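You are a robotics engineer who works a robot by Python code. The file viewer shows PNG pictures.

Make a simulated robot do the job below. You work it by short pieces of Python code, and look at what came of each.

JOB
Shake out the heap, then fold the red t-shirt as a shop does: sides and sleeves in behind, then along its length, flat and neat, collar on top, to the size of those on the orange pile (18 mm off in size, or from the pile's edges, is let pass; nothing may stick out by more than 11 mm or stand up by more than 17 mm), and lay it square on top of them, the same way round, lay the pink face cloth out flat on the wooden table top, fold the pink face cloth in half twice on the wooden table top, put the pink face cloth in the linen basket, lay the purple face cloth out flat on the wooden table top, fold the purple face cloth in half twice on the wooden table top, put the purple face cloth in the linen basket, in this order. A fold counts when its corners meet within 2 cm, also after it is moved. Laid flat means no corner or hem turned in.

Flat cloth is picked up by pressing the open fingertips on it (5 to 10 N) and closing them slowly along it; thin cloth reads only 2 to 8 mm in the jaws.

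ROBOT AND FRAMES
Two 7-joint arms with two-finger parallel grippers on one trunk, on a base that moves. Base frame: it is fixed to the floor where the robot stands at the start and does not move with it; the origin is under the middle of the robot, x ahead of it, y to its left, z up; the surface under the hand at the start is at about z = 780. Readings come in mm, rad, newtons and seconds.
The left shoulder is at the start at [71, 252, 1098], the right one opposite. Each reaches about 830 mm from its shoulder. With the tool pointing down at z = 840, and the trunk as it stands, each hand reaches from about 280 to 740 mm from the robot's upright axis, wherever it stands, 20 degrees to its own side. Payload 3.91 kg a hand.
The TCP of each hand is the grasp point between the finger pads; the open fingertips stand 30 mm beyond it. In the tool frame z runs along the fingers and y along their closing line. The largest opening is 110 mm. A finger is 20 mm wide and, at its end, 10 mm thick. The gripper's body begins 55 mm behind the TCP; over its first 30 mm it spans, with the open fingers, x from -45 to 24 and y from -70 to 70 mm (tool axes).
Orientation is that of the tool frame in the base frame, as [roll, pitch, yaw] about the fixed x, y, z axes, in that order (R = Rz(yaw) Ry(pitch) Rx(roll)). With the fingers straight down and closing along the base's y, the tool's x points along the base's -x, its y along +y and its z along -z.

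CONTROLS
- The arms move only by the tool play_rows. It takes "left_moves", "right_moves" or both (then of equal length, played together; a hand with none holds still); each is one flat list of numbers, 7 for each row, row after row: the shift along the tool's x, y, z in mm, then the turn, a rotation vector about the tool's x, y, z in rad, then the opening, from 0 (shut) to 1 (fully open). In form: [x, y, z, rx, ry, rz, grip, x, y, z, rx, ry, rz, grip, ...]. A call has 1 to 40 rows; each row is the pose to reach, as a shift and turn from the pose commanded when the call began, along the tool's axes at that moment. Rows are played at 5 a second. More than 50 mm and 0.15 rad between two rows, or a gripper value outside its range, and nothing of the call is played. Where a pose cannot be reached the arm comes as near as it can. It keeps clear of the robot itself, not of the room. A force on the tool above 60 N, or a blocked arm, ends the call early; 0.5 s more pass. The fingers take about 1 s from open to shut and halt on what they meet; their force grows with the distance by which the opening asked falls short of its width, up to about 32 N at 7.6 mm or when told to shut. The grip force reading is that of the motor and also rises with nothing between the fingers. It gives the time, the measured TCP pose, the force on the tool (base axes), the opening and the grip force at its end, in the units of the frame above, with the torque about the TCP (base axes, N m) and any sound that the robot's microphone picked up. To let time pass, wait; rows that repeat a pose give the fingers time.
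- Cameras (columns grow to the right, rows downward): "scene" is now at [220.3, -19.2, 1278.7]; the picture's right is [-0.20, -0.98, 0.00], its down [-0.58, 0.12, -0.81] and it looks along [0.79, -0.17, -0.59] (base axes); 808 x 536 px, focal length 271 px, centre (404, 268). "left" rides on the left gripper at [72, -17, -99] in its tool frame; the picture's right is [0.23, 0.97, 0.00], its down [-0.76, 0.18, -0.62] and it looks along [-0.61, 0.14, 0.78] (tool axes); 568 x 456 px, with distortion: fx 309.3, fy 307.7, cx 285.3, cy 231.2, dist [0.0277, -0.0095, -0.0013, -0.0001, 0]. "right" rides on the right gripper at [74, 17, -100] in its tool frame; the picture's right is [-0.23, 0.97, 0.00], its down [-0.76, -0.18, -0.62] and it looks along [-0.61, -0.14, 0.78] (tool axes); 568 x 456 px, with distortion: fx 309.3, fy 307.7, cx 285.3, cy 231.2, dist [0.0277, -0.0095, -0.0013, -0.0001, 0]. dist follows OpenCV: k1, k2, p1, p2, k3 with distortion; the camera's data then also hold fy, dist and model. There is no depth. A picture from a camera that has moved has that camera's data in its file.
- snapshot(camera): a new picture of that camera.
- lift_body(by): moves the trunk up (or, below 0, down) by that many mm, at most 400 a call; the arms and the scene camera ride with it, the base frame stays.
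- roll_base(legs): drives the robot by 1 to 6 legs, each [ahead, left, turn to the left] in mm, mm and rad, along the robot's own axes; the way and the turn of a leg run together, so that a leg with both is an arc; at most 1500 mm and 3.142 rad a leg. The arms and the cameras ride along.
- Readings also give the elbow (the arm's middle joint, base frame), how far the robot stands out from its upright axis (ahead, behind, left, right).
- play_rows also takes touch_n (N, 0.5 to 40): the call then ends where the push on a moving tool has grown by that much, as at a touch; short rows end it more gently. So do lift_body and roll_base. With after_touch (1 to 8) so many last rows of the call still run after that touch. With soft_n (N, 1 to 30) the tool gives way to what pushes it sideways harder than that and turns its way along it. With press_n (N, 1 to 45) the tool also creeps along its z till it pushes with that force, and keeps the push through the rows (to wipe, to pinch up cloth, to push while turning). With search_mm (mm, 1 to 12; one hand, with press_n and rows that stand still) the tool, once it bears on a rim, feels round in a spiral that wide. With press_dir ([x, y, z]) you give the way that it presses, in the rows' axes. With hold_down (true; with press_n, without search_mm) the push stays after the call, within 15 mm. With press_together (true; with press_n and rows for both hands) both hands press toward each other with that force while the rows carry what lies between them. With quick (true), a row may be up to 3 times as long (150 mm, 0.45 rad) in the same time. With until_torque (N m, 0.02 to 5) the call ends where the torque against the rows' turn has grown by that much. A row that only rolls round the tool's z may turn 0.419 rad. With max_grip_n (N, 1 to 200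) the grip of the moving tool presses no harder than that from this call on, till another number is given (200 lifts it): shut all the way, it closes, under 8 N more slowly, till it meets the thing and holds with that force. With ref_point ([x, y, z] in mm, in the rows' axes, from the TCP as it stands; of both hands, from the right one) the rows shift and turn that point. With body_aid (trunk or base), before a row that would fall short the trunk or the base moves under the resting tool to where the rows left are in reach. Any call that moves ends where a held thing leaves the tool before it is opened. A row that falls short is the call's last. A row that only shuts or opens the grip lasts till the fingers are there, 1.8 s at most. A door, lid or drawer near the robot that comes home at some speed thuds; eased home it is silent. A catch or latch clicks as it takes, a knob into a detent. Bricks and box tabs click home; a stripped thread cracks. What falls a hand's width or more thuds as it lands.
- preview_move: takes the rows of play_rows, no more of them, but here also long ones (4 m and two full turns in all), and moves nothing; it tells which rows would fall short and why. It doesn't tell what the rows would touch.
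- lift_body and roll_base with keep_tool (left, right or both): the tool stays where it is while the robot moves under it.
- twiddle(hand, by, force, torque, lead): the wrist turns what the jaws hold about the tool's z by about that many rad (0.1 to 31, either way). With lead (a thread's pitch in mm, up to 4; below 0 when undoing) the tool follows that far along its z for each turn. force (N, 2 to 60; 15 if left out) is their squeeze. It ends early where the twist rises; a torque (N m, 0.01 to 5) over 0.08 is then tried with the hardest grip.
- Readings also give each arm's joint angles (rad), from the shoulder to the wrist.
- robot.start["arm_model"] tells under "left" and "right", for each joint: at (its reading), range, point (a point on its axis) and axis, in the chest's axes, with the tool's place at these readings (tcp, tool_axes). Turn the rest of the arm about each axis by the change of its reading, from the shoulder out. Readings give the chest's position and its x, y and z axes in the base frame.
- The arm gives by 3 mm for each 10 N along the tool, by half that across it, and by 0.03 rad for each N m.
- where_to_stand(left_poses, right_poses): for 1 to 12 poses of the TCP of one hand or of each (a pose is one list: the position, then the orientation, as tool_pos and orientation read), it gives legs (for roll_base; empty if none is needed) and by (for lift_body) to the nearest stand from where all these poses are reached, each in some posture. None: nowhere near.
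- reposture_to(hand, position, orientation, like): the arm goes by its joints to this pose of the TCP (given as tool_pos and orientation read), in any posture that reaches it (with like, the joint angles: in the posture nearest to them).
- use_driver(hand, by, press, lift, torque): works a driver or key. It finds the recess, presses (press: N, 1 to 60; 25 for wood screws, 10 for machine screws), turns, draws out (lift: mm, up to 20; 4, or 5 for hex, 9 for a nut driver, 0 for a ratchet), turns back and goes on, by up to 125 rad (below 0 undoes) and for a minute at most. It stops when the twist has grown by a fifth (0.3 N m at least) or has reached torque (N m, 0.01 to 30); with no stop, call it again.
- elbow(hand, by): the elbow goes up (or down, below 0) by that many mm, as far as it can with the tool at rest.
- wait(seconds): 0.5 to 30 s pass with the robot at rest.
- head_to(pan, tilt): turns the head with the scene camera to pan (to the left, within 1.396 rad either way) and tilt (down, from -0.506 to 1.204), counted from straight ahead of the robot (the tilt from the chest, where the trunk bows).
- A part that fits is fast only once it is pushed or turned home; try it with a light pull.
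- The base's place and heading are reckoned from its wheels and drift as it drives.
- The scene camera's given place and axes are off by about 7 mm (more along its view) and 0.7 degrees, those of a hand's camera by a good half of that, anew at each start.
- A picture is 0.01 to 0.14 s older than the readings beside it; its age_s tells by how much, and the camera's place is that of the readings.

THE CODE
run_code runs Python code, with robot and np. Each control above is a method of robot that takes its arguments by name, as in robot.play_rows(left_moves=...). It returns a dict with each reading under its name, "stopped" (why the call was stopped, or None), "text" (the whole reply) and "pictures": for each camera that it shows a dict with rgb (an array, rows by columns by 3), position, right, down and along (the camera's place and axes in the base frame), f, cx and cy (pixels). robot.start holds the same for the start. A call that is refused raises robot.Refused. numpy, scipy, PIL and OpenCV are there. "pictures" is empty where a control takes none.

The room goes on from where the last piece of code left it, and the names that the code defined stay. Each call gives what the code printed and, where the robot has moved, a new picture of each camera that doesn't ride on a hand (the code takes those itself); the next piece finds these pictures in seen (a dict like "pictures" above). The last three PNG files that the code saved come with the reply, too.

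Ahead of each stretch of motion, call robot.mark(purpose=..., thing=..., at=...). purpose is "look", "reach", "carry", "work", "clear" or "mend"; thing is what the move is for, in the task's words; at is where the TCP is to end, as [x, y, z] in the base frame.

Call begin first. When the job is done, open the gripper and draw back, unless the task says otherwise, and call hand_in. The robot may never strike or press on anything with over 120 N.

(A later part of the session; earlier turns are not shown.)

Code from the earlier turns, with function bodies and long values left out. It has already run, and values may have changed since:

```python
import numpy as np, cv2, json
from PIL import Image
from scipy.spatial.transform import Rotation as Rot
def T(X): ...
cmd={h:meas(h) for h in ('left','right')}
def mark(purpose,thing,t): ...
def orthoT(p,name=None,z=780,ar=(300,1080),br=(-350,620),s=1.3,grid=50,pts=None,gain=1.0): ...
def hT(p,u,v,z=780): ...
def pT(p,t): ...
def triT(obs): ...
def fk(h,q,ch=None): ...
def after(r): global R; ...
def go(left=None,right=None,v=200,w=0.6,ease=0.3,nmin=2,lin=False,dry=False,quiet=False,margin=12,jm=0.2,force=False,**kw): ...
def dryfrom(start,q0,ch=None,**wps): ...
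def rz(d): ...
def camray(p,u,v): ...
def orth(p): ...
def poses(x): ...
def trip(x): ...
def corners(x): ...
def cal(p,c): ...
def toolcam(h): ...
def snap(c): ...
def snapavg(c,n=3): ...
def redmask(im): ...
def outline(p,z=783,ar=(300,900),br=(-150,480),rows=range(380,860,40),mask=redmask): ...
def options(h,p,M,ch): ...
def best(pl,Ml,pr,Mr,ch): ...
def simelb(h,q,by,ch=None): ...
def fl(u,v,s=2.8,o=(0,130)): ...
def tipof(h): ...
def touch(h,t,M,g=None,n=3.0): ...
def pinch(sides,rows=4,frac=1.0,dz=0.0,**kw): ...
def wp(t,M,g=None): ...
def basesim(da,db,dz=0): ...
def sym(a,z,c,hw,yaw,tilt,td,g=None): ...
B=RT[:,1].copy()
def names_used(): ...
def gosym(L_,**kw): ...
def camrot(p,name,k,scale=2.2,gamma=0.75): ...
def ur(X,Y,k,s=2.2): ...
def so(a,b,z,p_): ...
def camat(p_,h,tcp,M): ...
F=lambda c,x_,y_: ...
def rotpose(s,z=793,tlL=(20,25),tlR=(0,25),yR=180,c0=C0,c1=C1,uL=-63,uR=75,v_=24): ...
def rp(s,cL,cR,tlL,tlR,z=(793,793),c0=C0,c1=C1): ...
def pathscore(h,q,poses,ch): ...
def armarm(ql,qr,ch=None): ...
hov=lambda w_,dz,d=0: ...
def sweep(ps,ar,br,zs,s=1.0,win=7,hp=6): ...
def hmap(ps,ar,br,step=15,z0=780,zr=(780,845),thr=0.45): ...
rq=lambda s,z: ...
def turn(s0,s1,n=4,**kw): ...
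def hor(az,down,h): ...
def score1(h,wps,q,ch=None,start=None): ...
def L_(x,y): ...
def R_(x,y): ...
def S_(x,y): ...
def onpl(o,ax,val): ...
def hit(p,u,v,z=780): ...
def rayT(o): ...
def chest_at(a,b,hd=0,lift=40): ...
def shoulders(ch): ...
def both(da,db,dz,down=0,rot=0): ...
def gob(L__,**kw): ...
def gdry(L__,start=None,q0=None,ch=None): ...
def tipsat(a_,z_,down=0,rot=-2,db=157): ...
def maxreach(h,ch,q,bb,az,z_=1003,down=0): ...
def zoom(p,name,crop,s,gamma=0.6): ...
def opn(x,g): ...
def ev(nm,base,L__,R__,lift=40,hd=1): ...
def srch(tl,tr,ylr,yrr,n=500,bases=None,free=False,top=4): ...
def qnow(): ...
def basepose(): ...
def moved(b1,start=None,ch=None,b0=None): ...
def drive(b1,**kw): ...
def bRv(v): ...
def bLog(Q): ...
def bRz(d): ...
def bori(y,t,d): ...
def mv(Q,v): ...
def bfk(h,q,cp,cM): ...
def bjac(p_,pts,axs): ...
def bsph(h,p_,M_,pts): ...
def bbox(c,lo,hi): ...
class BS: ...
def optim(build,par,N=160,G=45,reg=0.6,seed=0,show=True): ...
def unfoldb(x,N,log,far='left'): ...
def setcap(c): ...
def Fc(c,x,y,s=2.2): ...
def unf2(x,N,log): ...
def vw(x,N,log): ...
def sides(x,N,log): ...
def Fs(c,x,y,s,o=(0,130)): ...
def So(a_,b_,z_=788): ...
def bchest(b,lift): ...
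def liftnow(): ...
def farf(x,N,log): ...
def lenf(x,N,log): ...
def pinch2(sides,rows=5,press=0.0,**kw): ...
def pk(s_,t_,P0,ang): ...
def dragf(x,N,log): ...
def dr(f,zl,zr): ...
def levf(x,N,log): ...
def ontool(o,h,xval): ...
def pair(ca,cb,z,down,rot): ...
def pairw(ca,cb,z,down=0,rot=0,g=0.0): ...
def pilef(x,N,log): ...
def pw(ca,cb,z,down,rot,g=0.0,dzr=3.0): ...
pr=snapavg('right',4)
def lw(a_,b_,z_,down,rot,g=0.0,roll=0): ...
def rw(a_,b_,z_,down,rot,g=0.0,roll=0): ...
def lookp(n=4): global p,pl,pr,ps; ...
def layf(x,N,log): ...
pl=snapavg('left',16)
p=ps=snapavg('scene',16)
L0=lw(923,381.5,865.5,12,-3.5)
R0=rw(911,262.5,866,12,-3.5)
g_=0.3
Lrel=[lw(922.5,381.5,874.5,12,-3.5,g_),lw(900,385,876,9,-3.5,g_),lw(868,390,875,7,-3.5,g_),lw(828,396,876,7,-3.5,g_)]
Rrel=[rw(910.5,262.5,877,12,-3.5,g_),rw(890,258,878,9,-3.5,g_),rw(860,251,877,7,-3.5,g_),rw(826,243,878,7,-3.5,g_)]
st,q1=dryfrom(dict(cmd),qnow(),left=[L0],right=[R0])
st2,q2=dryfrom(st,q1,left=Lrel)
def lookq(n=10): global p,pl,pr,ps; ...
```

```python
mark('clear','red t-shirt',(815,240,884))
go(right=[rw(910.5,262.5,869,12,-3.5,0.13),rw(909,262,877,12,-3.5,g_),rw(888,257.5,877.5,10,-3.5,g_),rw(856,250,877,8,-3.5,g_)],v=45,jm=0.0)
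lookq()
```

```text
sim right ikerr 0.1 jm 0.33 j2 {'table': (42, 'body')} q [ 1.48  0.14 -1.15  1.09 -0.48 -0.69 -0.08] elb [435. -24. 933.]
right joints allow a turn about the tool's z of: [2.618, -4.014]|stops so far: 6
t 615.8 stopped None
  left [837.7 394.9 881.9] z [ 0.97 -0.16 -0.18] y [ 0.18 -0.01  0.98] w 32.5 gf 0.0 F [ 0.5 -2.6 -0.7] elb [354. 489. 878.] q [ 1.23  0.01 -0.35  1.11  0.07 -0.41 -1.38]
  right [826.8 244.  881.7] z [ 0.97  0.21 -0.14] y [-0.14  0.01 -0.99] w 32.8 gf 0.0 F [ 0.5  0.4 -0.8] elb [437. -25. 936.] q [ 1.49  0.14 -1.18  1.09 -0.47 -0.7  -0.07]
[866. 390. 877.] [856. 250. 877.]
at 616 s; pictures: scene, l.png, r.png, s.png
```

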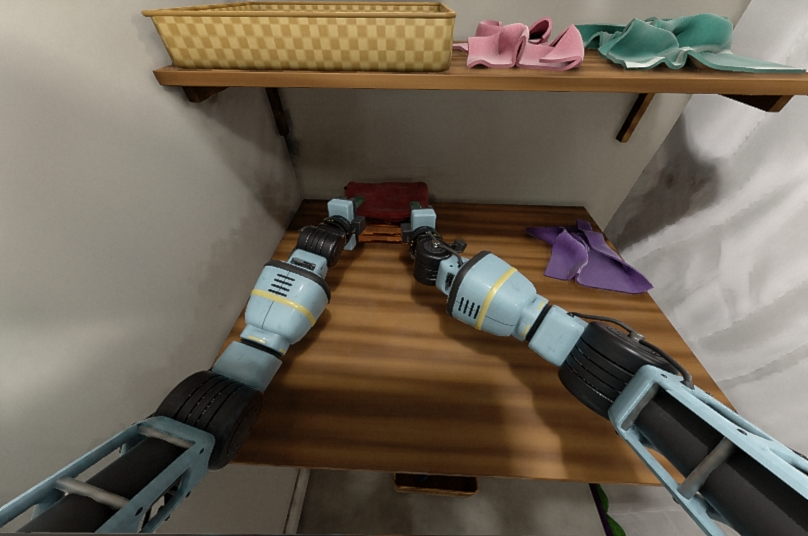

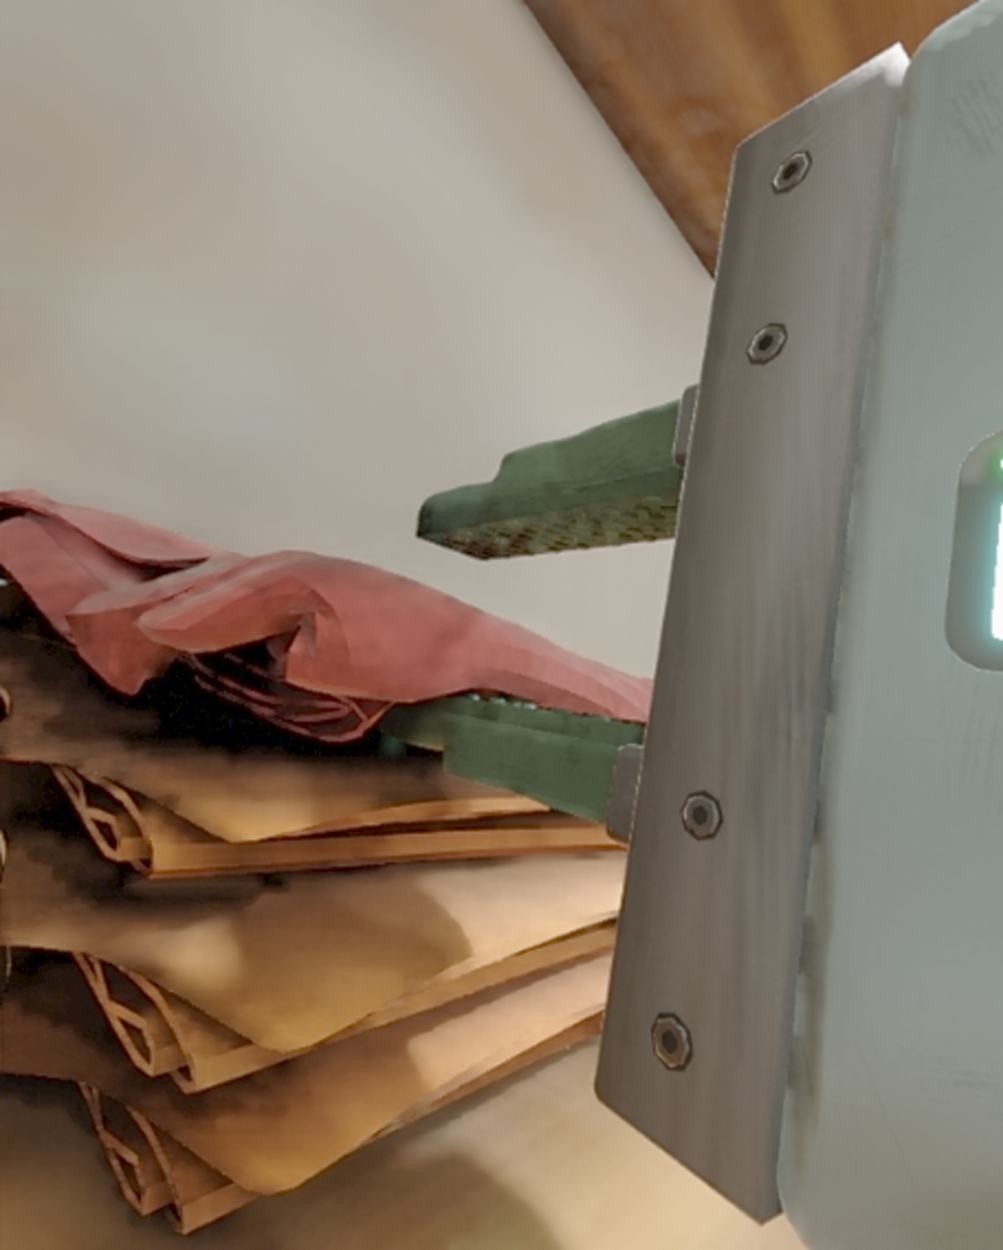

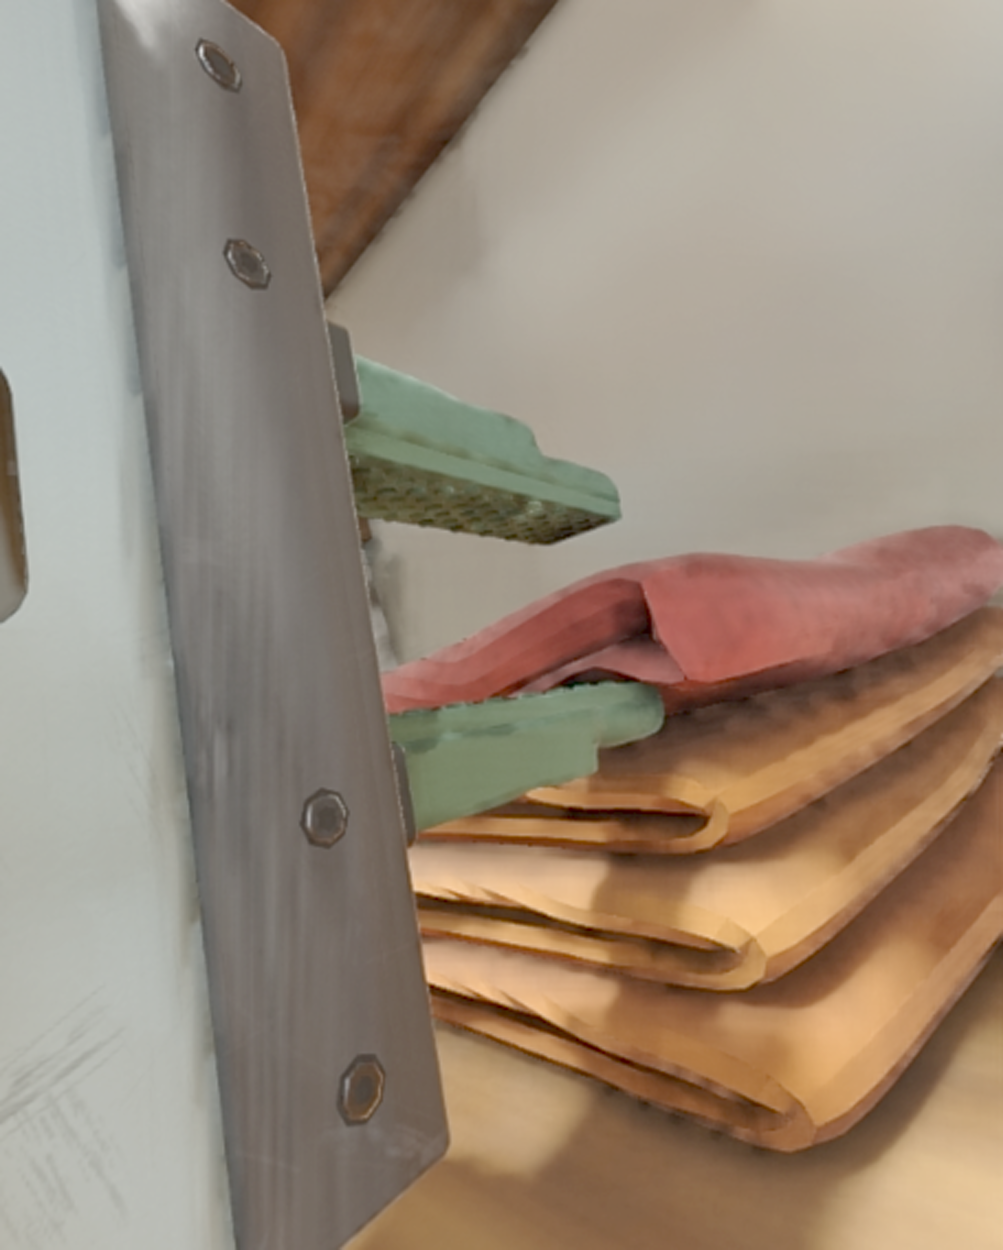

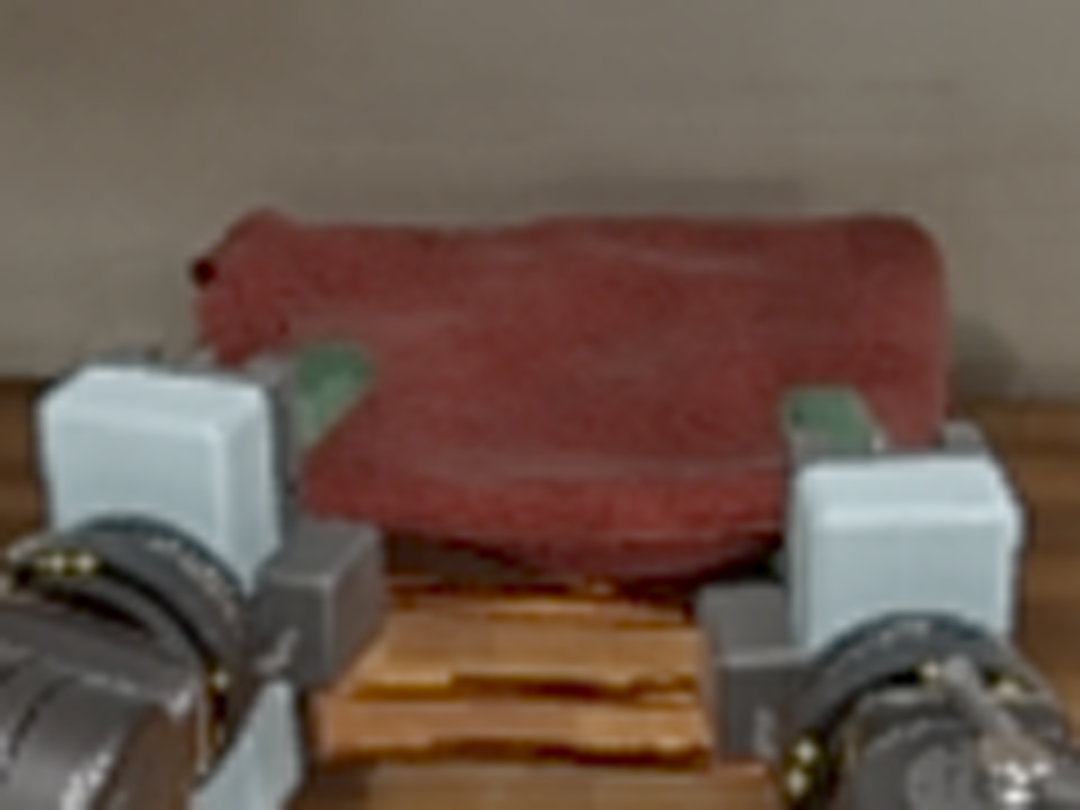

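```python
mark('clear','red t-shirt',(760,310,980))
after(robot.roll_base(legs=[[-75,0,0]]))
pl=snapavg('left',8); pr=snapavg('right',8); PL1,PR1=pl,pr; camrot(pl,'l1.png',1,2.2,0.5); camrot(pr,'r1.png',-1,2.2,0.5)
after(robot.lift_body(by=100))
lookq()
```

```text
t 617.3 stopped None
  left [763.2 390.  882.1] z [ 0.97 -0.16 -0.19] y [ 0.19 -0.01  0.98] w 32.5 gf 0.0 F [ 0.8 -2.6 -1. ] elb [279. 484. 878.] q [ 1.23  0.01 -0.35  1.11  0.07 -0.41 -1.38]
  right [753.  238.2 881. ] z [ 0.97  0.21 -0.13] y [-0.13  0.   -0.99] w 32.8 gf 0.0 F [ 0.7  0.4 -1.1] elb [363. -30. 935.] q [ 1.49  0.14 -1.18  1.09 -0.48 -0.7  -0.07]
base [-12.85 215.5 ] 0.073 [820.0, 300.0, 310.0, 350.0] chest [  41.1   218.79 1119.7 ] [ 0.87  0.07 -0.49] [-374.0, 140.0]
t 619.1 stopped None
  left [762.6 390.2 979.6] z [ 0.97 -0.16 -0.19] y [ 0.19 -0.01  0.98] w 32.5 gf 0.0 F [ 0.1 -2.5 -0.9] elb [ 280.  498. 1034.] q [ 1.19  0.08 -0.62  0.81 -0.06 -0.25 -0.96]
  right [752.1 238.6 978.5] z [ 0.97  0.21 -0.13] y [-0.14  0.01 -0.99] w 32.8 gf 0.0 F [ 0.9  0.3 -0.8] elb [ 312.   29. 1032.] q [ 1.19 -0.06 -0.75  0.79 -0.74 -0.44 -0.23]
base [-13.17 215.5 ] 0.073 [820.0, 280.0, 330.0, 320.0] chest [   4.26  215.87 1225.9 ] [ 0.96  0.07 -0.28] [-474.0, 40.0]
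[791.72 385.36 974.02] [781.11 245.   974.52]
at 619 s; pictures: scene, l.png, r.png, s.png
```

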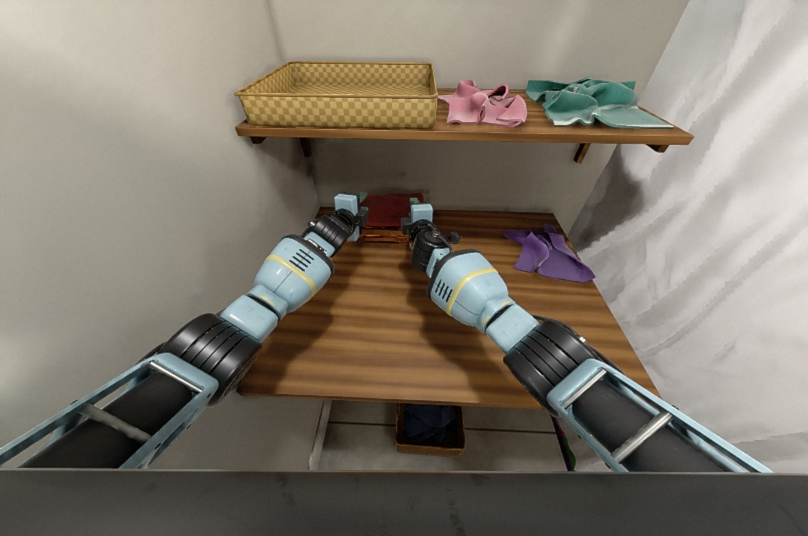

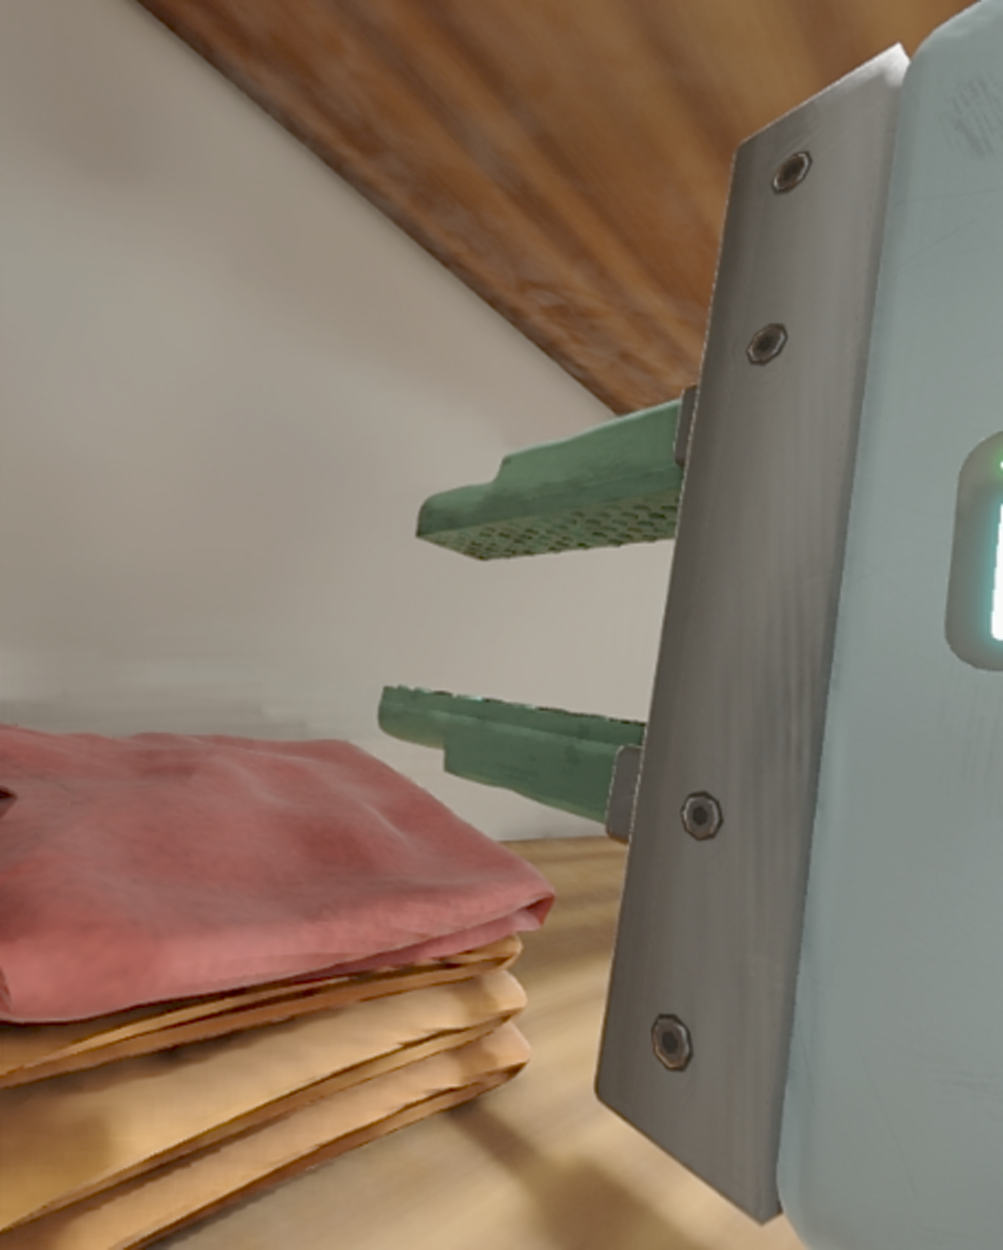

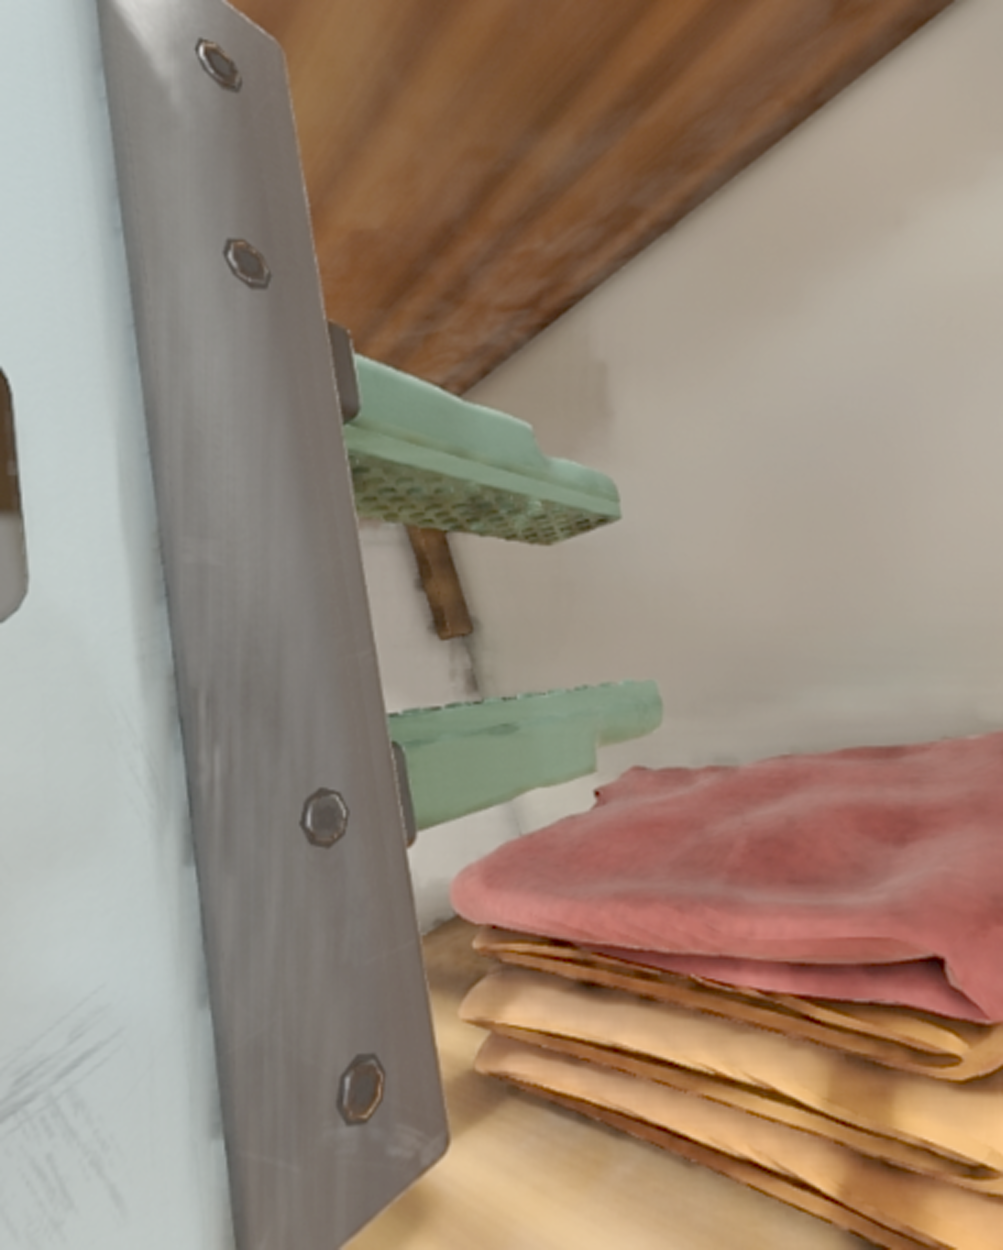

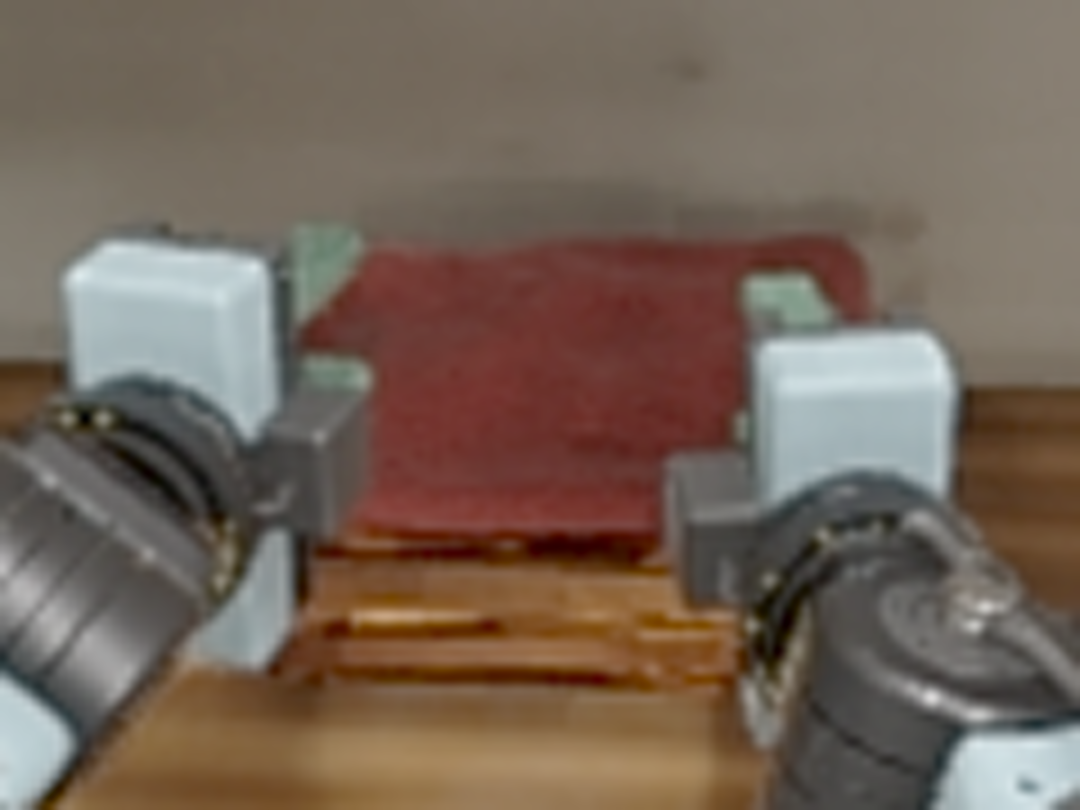

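```python
pl=snapavg('left',16); pr=snapavg('right',16); PL2,PR2=pl,pr
print('red corner top',triT([L_(553,896),R_(944,958)]))
print('red corner low',triT([L_(540,928),R_(990,1021)]))
print('pile slot',triT([L_(508,955),R_(960,1060)]))
print('far shoulder R',[onpl(R_(634,767),2,z_).tolist() for z_ in (865,872,880)],'collar tip',[onpl(R_(597,793),2,z_).tolist() for z_ in (865,872,880)])
hmap([pl,pr],(835,1015),(225,435),step=15,z0=841,zr=(835,900),thr=0.25)
a_=np.array(Image.open('l1.png'))[380:1150]; b_=np.array(Image.open('r1.png'))[380:1150]
Image.fromarray(np.hstack([a_[:,:700],b_[:,330:]])).save('o.png')
```

```text
red corner top (array([840.5, 224.2, 871.4]), [3.4, 3.4])
red corner low (array([844.5, 220.8, 854.5]), [3.9, 3.9])
pile slot (array([848.6, 232.3, 840.5]), [3.5, 3.5])
far shoulder R [[1081.8, 511.5, 865.0], [1054.4, 487.2, 872.0], [1023.1, 459.5, 880.0]] collar tip [[1019.3, 496.7, 865.0], [996.0, 473.4, 872.0], [969.5, 446.7, 880.0]]
       435  420  405  390  375  360  345  330  315  300  285  270  255  240  225
1015     .    .   29   29    .   39   38    4   36   17   32   -3   14    .    .
1000     .    .    6    3    .   16   23   -2   44   40   36    .   21    .    .
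 985     .    .   -3    .   39    .   49    2   43   42   18    .   -3    .    .
 970     .    .    3    .   39   25    0   26   32   19   19   27   56   56   56
 955     .    .   -2    .    .   25   26   10   25   20   32   51   18   18   43
 940    58    6   40    .   11    7    .   53   30   44   -2   25   16   16   16
 925     .   58    .   23   46   46   -5   36   45   45    .   15    .   52   52
 910    41   41    .    .   15    .    .   38   26   47   58   58   45   52    .
 895    41   41    .    .    .   31    .    .   10   49   57   57   41    .   36
 880     .    .    .   44    .   17    .   23   58   43   43   18    .    .   57
 865     .    .   52   52   58   56   29    .   49   49   32   50   27    .   57
 850     .    .    .    .    .    .    .    .   46   49    9   16   17   15    9
 835    -4   13   16   44    .    .    .   27    6   21   47   37   37   16   47
at 619 s; pictures: o.png
```

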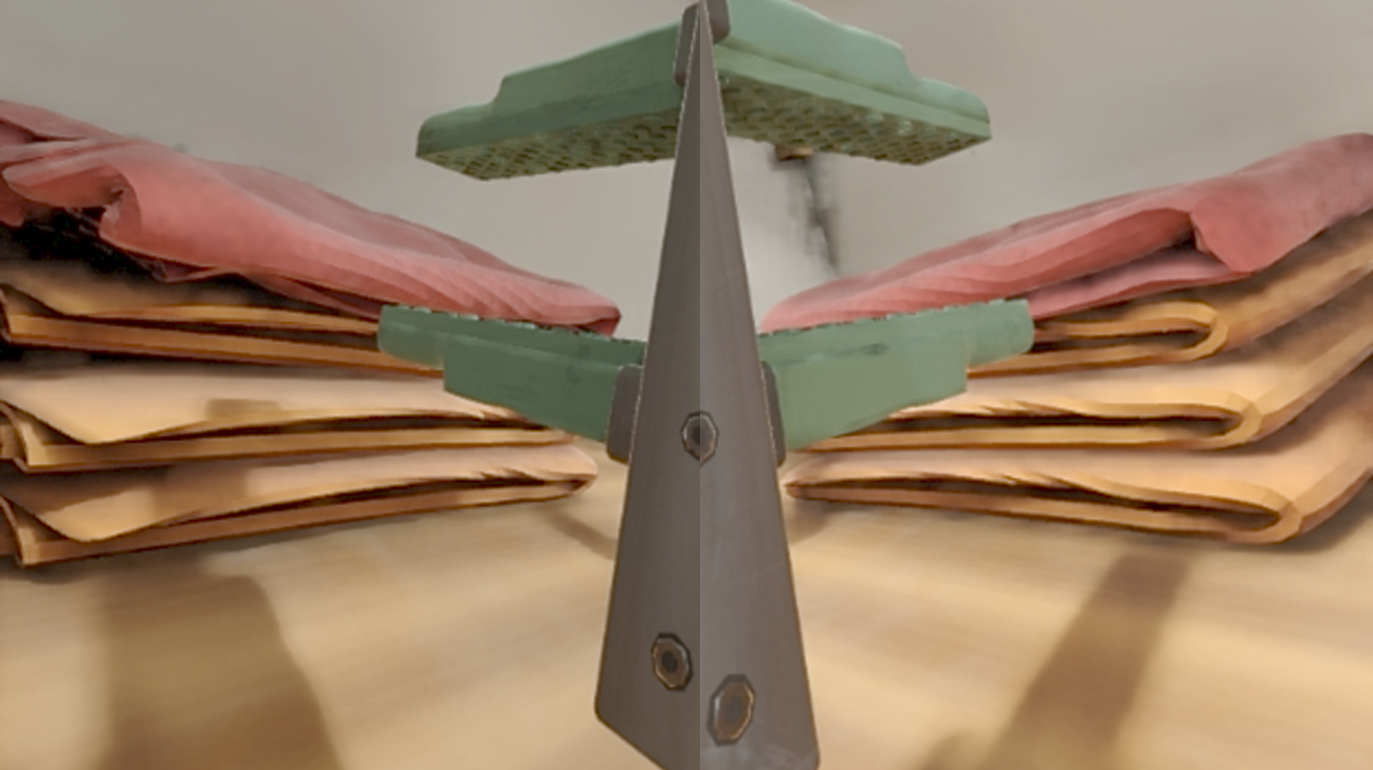

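```python
import copy
print(pr.keys())
def shifted(pc,dz,pitch=0):
    q_=dict(pc); q_['position']=(np.array(pc['position'])+[0,0,dz]).tolist(); Q=Rot.from_rotvec(B*np.radians(pitch)).as_matrix()
    for k in ('right','down','along'): q_[k]=(Q@np.array(pc[k])).tolist()
    return q_
M3=[((553,896),(944,958)),((540,928),(990,1021)),((508,955),(960,1060))]
for dz,pt in ((0,0),(-3,0),(-5,0),(-7,0),(0,1.2),(-3,0.6)):
    pq=shifted(pr,dz,pt); print(dz,pt,[triT([L_(*a_),(pq,)+R_(*b_)[1:]]) for a_,b_ in M3])
```

```text
dict_keys(['position', 'right', 'down', 'along', 'f', 'cx', 'cy', 'fy', 'dist', 'model', 'age_s', 'rgb', 'cal', 'raw'])
0 0 [(array([840.5, 224.2, 871.4]), [3.4, 3.4]), (array([844.5, 220.8, 854.5]), [3.9, 3.9]), (array([848.6, 232.3, 840.5]), [3.5, 3.5])]
-3 0 [(array([840.2, 223.7, 870.1]), [2.1, 2.1]), (array([844.2, 220.4, 853.2]), [2.7, 2.7]), (array([848.3, 231.8, 839.2]), [2.3, 2.3])]
-5 0 [(array([840. , 223.4, 869.2]), [1.2, 1.2]), (array([844. , 220. , 852.3]), [1.8, 1.8]), (array([848.1, 231.5, 838.4]), [1.5, 1.5])]
-7 0 [(array([839.8, 223.1, 868.3]), [0.4, 0.4]), (array([843.7, 219.7, 851.4]), [1.0, 1.0]), (array([847.9, 231.1, 837.5]), [0.7, 0.7])]
0 1.2 [(array([839.6, 224.1, 869.6]), [1.3, 1.3]), (array([843.5, 220.8, 852.6]), [1.7, 1.7]), (array([847.4, 232.3, 838.6]), [1.2, 1.2])]
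-3 0.6 [(array([839.7, 223.7, 869.2]), [1.1, 1.1]), (array([843.7, 220.3, 852.2]), [1.6, 1.6]), (array([847.7, 231.8, 838.2]), [1.1, 1.1])]
at 619 s; pictures: none, as the robot has not moved
```

```python
best_=[]
for dz,pt in ((-8,0),(-6,0.5),(-4,1.0),(-2,1.4),(-7,0.5),(-5,0.5),(-9,0),(-5,1.0)):
    pq=shifted(pr,dz,pt); zz,cf=sweep([pl,pq],(855,1000),(240,400),np.arange(858,890,1.0),s=1.0,win=7,hp=3); best_.append((round(float(cf.mean()),3),dz,pt))
print(sorted(best_)[::-1]); _,dz,pt=max(best_); PR2c=shifted(pr,dz,pt)
hmap([pl,PR2c],(835,1015),(225,435),step=15,z0=841,zr=(850,892),thr=0.3)
o1=orthoT(pl,None,z=873,ar=(790,1060),br=(190,500),s=2,grid=20,gain=1.6); o2=orthoT(PR2c,None,z=873,ar=(790,1060),br=(190,500),s=2,grid=20,gain=1.6); o3=orthoT(ps,None,z=873,ar=(790,1060),br=(190,500),s=2,grid=20,gain=2.6)
Image.fromarray(np.hstack([o1,o2,o3])).save('o.png')
```

```text
[(0.342, -9, 0), (0.341, -8, 0), (0.337, -6, 0.5), (0.331, -5, 0.5), (0.331, -7, 0.5), (0.325, -4, 1.0), (0.32, -5, 1.0), (0.315, -2, 1.4)]
       435  420  405  390  375  360  345  330  315  300  285  270  255  240  225
1015     .    .    .    .   30   33   33    .   29    .    .    .    .    .    .
1000     .    .    .    .   33   32   33    .   13    .    .    .    .    .    .
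 985     .    .    .    .   34    .    .   12    .    .    .   32    .    .    .
 970     .    .    .   41   40   17   15    9   39   40    .   41    .   18   38
 955     .    .    .   47    .    .    .    .   27   42   42   42   17   17   17
 940     .    .   32    .    .   13   44    .   28   46   44   49   49   15   15
 925     .   50    .    .    .    .   45   44   50   40   40    .   48    .    .
 910     .    .    .    .    .   38    .   37    .    .   41   10    .    .    .
 895     .    .    .    .    .    .    .   30    .    .    .    .    .    .   35
 880     .    .    .   43    .   33    .   29   29    .    .    .   29   39    .
 865     .    .    .    .    .    .   36   25   20   19   27   26   35    .   31
 850     .    .    .    .   27   22   29   29   18   30   31   18   19   22   23
 835     .    .    .   10   25   24   25   19   19   18   19   31   31   32   23
at 619 s; pictures: o.png
```

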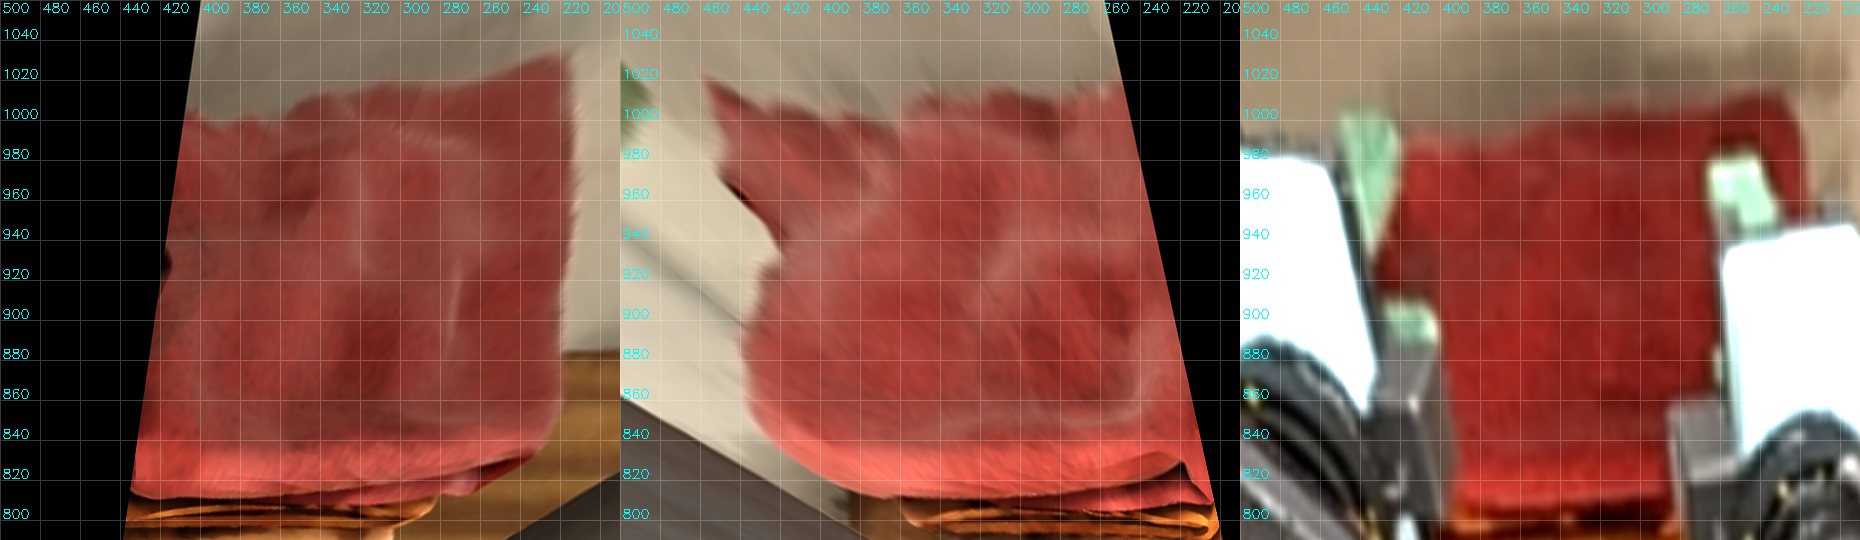

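```python
def skyline(pc,k,conv,dz=0):
    im=np.rot90(pc['rgb'],k).astype(float); m=(im[...,0]>1.55*im[...,1])&(im[...,2]>0.8*im[...,1])&(im[...,0]>25); out=[]
    m=cv2.morphologyEx(m.astype(np.uint8),cv2.MORPH_OPEN,np.ones((3,3)))>0
    for c in range(2,m.shape[1],12):
        r=np.nonzero(m[200:,c])[0]
        if len(r)<4: continue
        u,v=ur((c+.5)*2.2-.5,(r[0]+200)*2.2-.5,k); X0,d=rayT((pc,u,v)); ts=np.arange(50,600,2.); X=X0+ts[:,None]*d
        ins=(X[:,0]>840)&(X[:,0]<1020)&(X[:,1]>221)&(X[:,1]<460)
        if ins.any(): Xi=X[ins]; out.append((int(c*2.2),(Xi[0]+[0,0,dz-841]).round().astype(int).tolist(),(Xi[-1]+[0,0,dz-841]).round().astype(int).tolist()))
    return out
print(T(PL1['position']),T(PR1['position']))
for o in skyline(PL1,1,None): print('L',o)
for o in skyline(PR1,-1,None,-7): print('R',o)
```

```text
[668.79 484.55 880.94] [672.49 147.39 872.33]
L (4, [841, 457, 36], [1018, 429, 31])
L (30, [842, 453, 36], [1019, 420, 33])
L (57, [841, 448, 36], [1019, 411, 33])
L (83, [842, 443, 36], [1019, 401, 32])
L (110, [841, 438, 36], [1018, 390, 32])
L (136, [841, 433, 36], [1019, 379, 33])
L (162, [841, 427, 36], [1019, 367, 32])
L (189, [841, 420, 35], [1019, 354, 30])
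L (215, [841, 414, 36], [1019, 341, 32])
L (242, [840, 408, 37], [1019, 328, 34])
L (268, [841, 400, 37], [1019, 313, 34])
L (294, [842, 392, 37], [1020, 297, 35])
L (321, [841, 384, 37], [1019, 280, 34])
L (347, [841, 375, 36], [1019, 261, 33])
L (374, [841, 364, 35], [1020, 240, 30])
L (400, [841, 354, 36], [1017, 222, 32])
L (426, [840, 344, 36], [989, 222, 32])
L (453, [841, 332, 36], [964, 221, 32])
L (479, [841, 318, 34], [940, 222, 31])
L (506, [840, 303, 32], [917, 222, 28])
L (532, [841, 287, 31], [897, 222, 27])
L (558, [840, 271, 31], [879, 222, 29])
L (585, [841, 251, 30], [862, 222, 29])
R (400, [840, 420, 28], [865, 459, 28])
R (426, [841, 396, 31], [883, 459, 32])
R (453, [840, 374, 31], [903, 459, 34])
R (479, [840, 356, 31], [923, 459, 34])
R (506, [841, 340, 29], [944, 460, 32])
R (532, [840, 325, 30], [968, 460, 34])
R (558, [840, 310, 31], [994, 459, 37])
R (585, [841, 298, 30], [1019, 459, 36])
R (611, [840, 286, 30], [1019, 434, 36])
R (638, [841, 276, 30], [1019, 412, 36])
R (664, [841, 266, 30], [1019, 391, 36])
R (690, [840, 256, 30], [1019, 373, 35])
R (717, [841, 248, 29], [1019, 355, 34])
R (743, [840, 240, 29], [1019, 339, 33])
R (770, [842, 234, 28], [1020, 324, 32])
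R (796, [841, 226, 27], [1018, 310, 30])
R (822, [843, 221, 26], [1020, 297, 29])
R (849, [860, 222, 26], [1018, 284, 28])
R (875, [878, 221, 27], [1019, 272, 28])
R (902, [899, 221, 28], [1019, 260, 30])
R (928, [924, 221, 28], [1020, 250, 30])
R (954, [951, 221, 28], [1018, 239, 29])
R (981, [982, 221, 27], [1019, 230, 28])
at 619 s; pictures: none, as the robot has not moved
```

```python
PR1c=shifted(PR1,-7,0)
oL=lambda x_,y_:(PL1,)+tuple(ur(x_,y_+380,1)); oR=lambda x_,y_:(PR1c,)+tuple(ur(x_-370,y_+380,-1))
s1=triT([oL(588,483),oR(1280,520)]); s2=triT([oL(566,438),oR(1241,426)]); print('bottom slot',s1,'second slot',s2)
print('top slot',onpl(oR(1210,323),0,s2[0][0]+3),'top of pile at fold',onpl(oR(1200,304),0,s2[0][0]+8),'bottom',onpl(oR(1265,543),0,s1[0][0]),onpl(oL(560,497),0,s1[0][0]),onpl(oL(25,566),0,s1[0][0]-6))
print('red near corner',onpl(oR(1190,211),0,840),onpl(oR(1250,272),0,844))
```

```text
bottom slot (array([830. , 220.8, 790.1]), [0.1, 0.1]) second slot (array([843.2, 228.8, 806.1]), [0.9, 0.9])
top slot [846.2 229.3 832.5] top of pile at fold [851.2 232.6 836.9] bottom [830.  225.7 784.4] [830.  238.8 784.8] [824.  432.5 785.3]
red near corner [840.  222.5 861.1] [844.  215.5 843.5]
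at 619 s; pictures: none, as the robot has not moved
```

```python
p=ps=snapavg('scene',16); zoom(ps,'s.png',(420,60,580,150),8,0.9); print(T(ps['position']))
orthoT(ps,'o.png',z=1205,ar=(690,1080),br=(-200,260),s=2.2,grid=50)
zoom(ps,'s2.png',(490,210,610,295),9,0.7)
for nm,(x_,y_) in dict(shelf_fl=(237,127),shelf_fr=(693,137),shelf_mid=(450,132)).items(): print(nm,hT(ps,x_,y_,1196))
```

```text
[ 132.7   221.51 1389.87]
shelf_fl [ 678.62  595.32 1196.  ]
shelf_fr [ 708.72 -283.22 1196.  ]
shelf_mid [ 691.28  175.14 1196.  ]
at 619 s; pictures: s.png, o.png, s2.png
```

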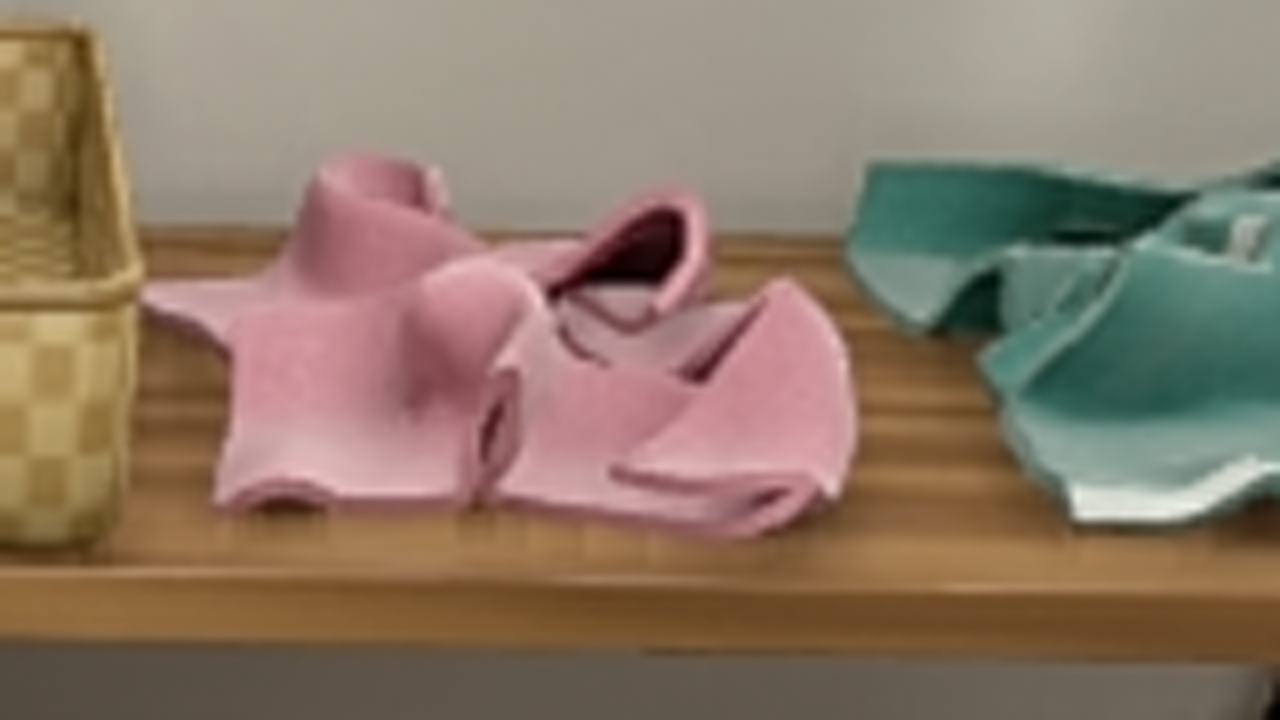

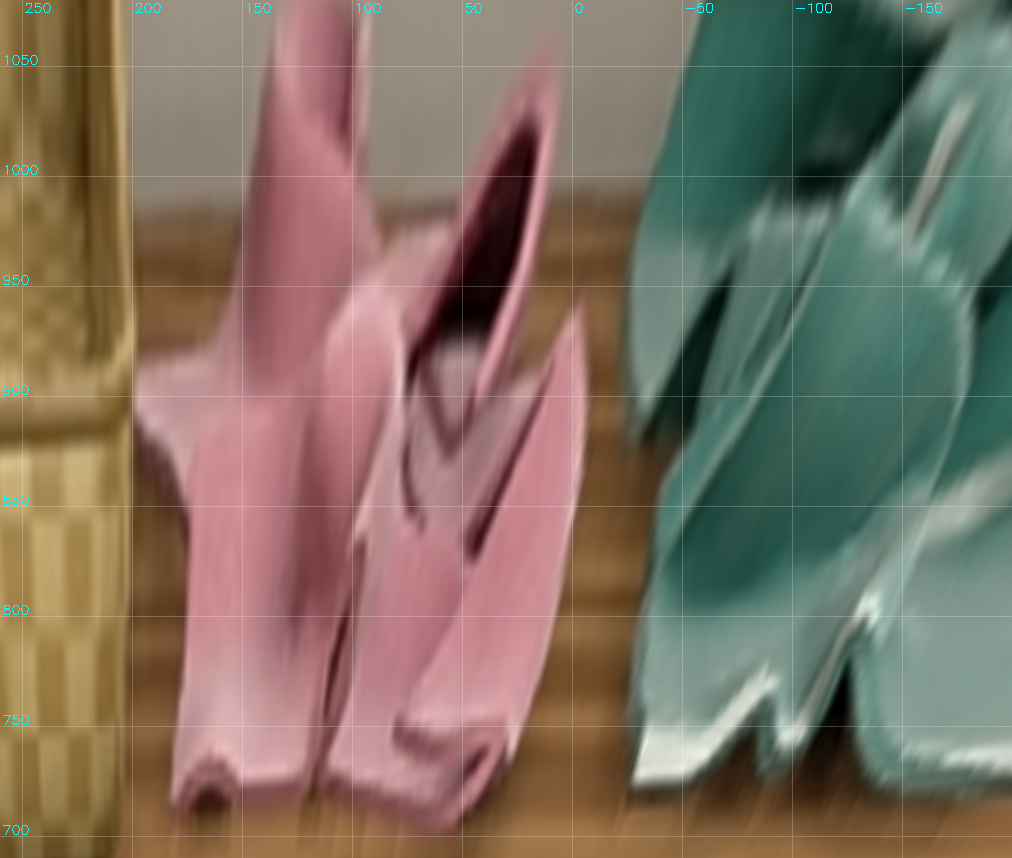

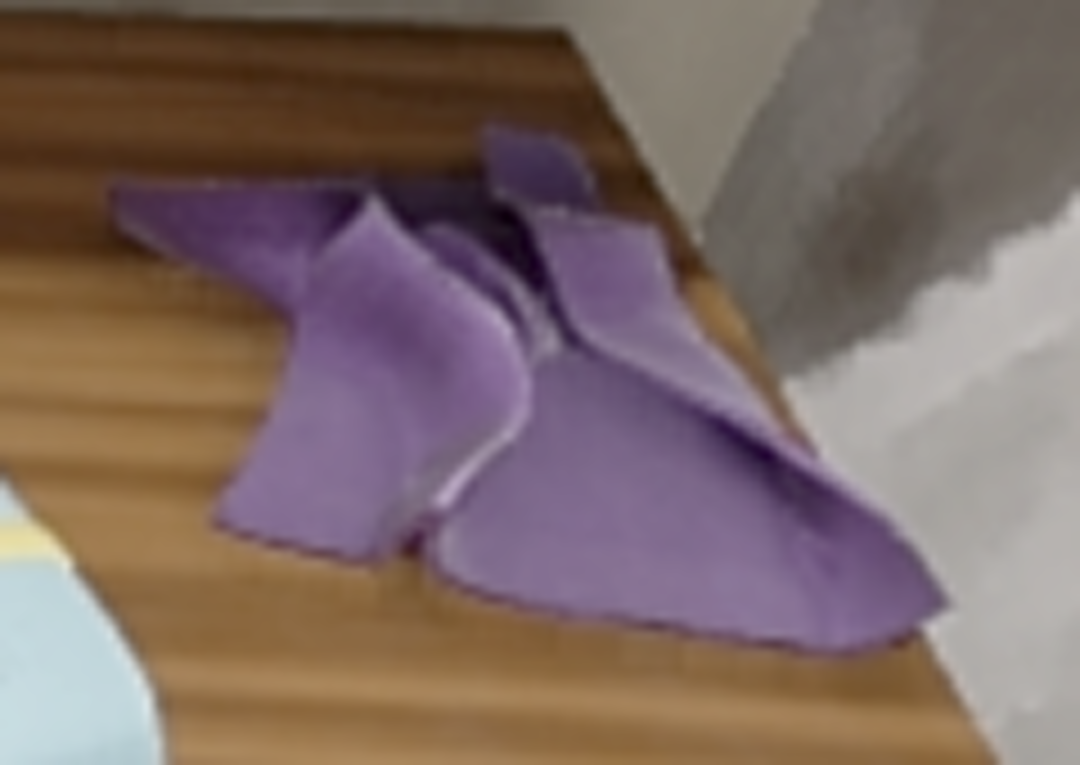

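```python
def H_(az,down,h): return ((-90 if h=='left' else 90)+az,90-down,az)
def shelff(x,N,log):
    s=BS(N,log=log); o=np.zeros(N)
    s.base((x['ba'],x['bb'],x['hd']),n=3)
    s.move(((o+640,o+215,o+1060),H_(-10+o,o+15,'left')),((o+640,o+70,o+1060),H_(14+o,o+15,'right')),n=4)
    s.move(((o+640,o+190,o+1200),H_(-10+o,o+25,'left')),((o+640,o+50,o+1200),H_(14+o,o+25,'right')),n=3)
    s.move(((o+680,o+175,o+1260),H_(-10+o,o+30,'left')),((o+680,o+45,o+1260),H_(14+o,o+30,'right')),n=3)
    s.move(((o+770,o+150,o+1215),H_(-10+o,o+30,'left')),((o+770,o+55,o+1225),H_(14+o,o+30,'right')),n=3)
    return s
xs=optim(shelff,dict(ba=(-20,-100,60),bb=(110,60,180),hd=(0,-6,6)),N=80,G=15,reg=1)
```

```text
score 14.5 min 15.4 {'ba': -17.0, 'bb': 108.0, 'hd': -0.0}
  base {'rjm': 37} Lelb [ 294.  368. 1035.] Relb [ 290. -102. 1033.] tips [795. 216. 977.] [774.  77. 977.]
  move {} Lelb [227. 433. 972.] Relb [ 260. -210. 1003.] tips [ 640.  215. 1060.] [ 640.   70. 1060.]
  move {} Lelb [ 312.  391. 1069.] Relb [ 321. -203. 1099.] tips [ 640.  190. 1200.] [ 640.   50. 1200.]
  move {} Lelb [ 341.  358. 1146.] Relb [ 344. -177. 1166.] tips [ 680.  175. 1260.] [ 680.   45. 1260.]
  move {'ljm': 33, 'lfurn': 15, 'rfurn': 36} Lelb [ 345.  317. 1181.] Relb [ 349. -132. 1195.] tips [ 770.  150. 1215.] [ 770.   55. 1225.]
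at 619 s; pictures: none, as the robot has not moved
```

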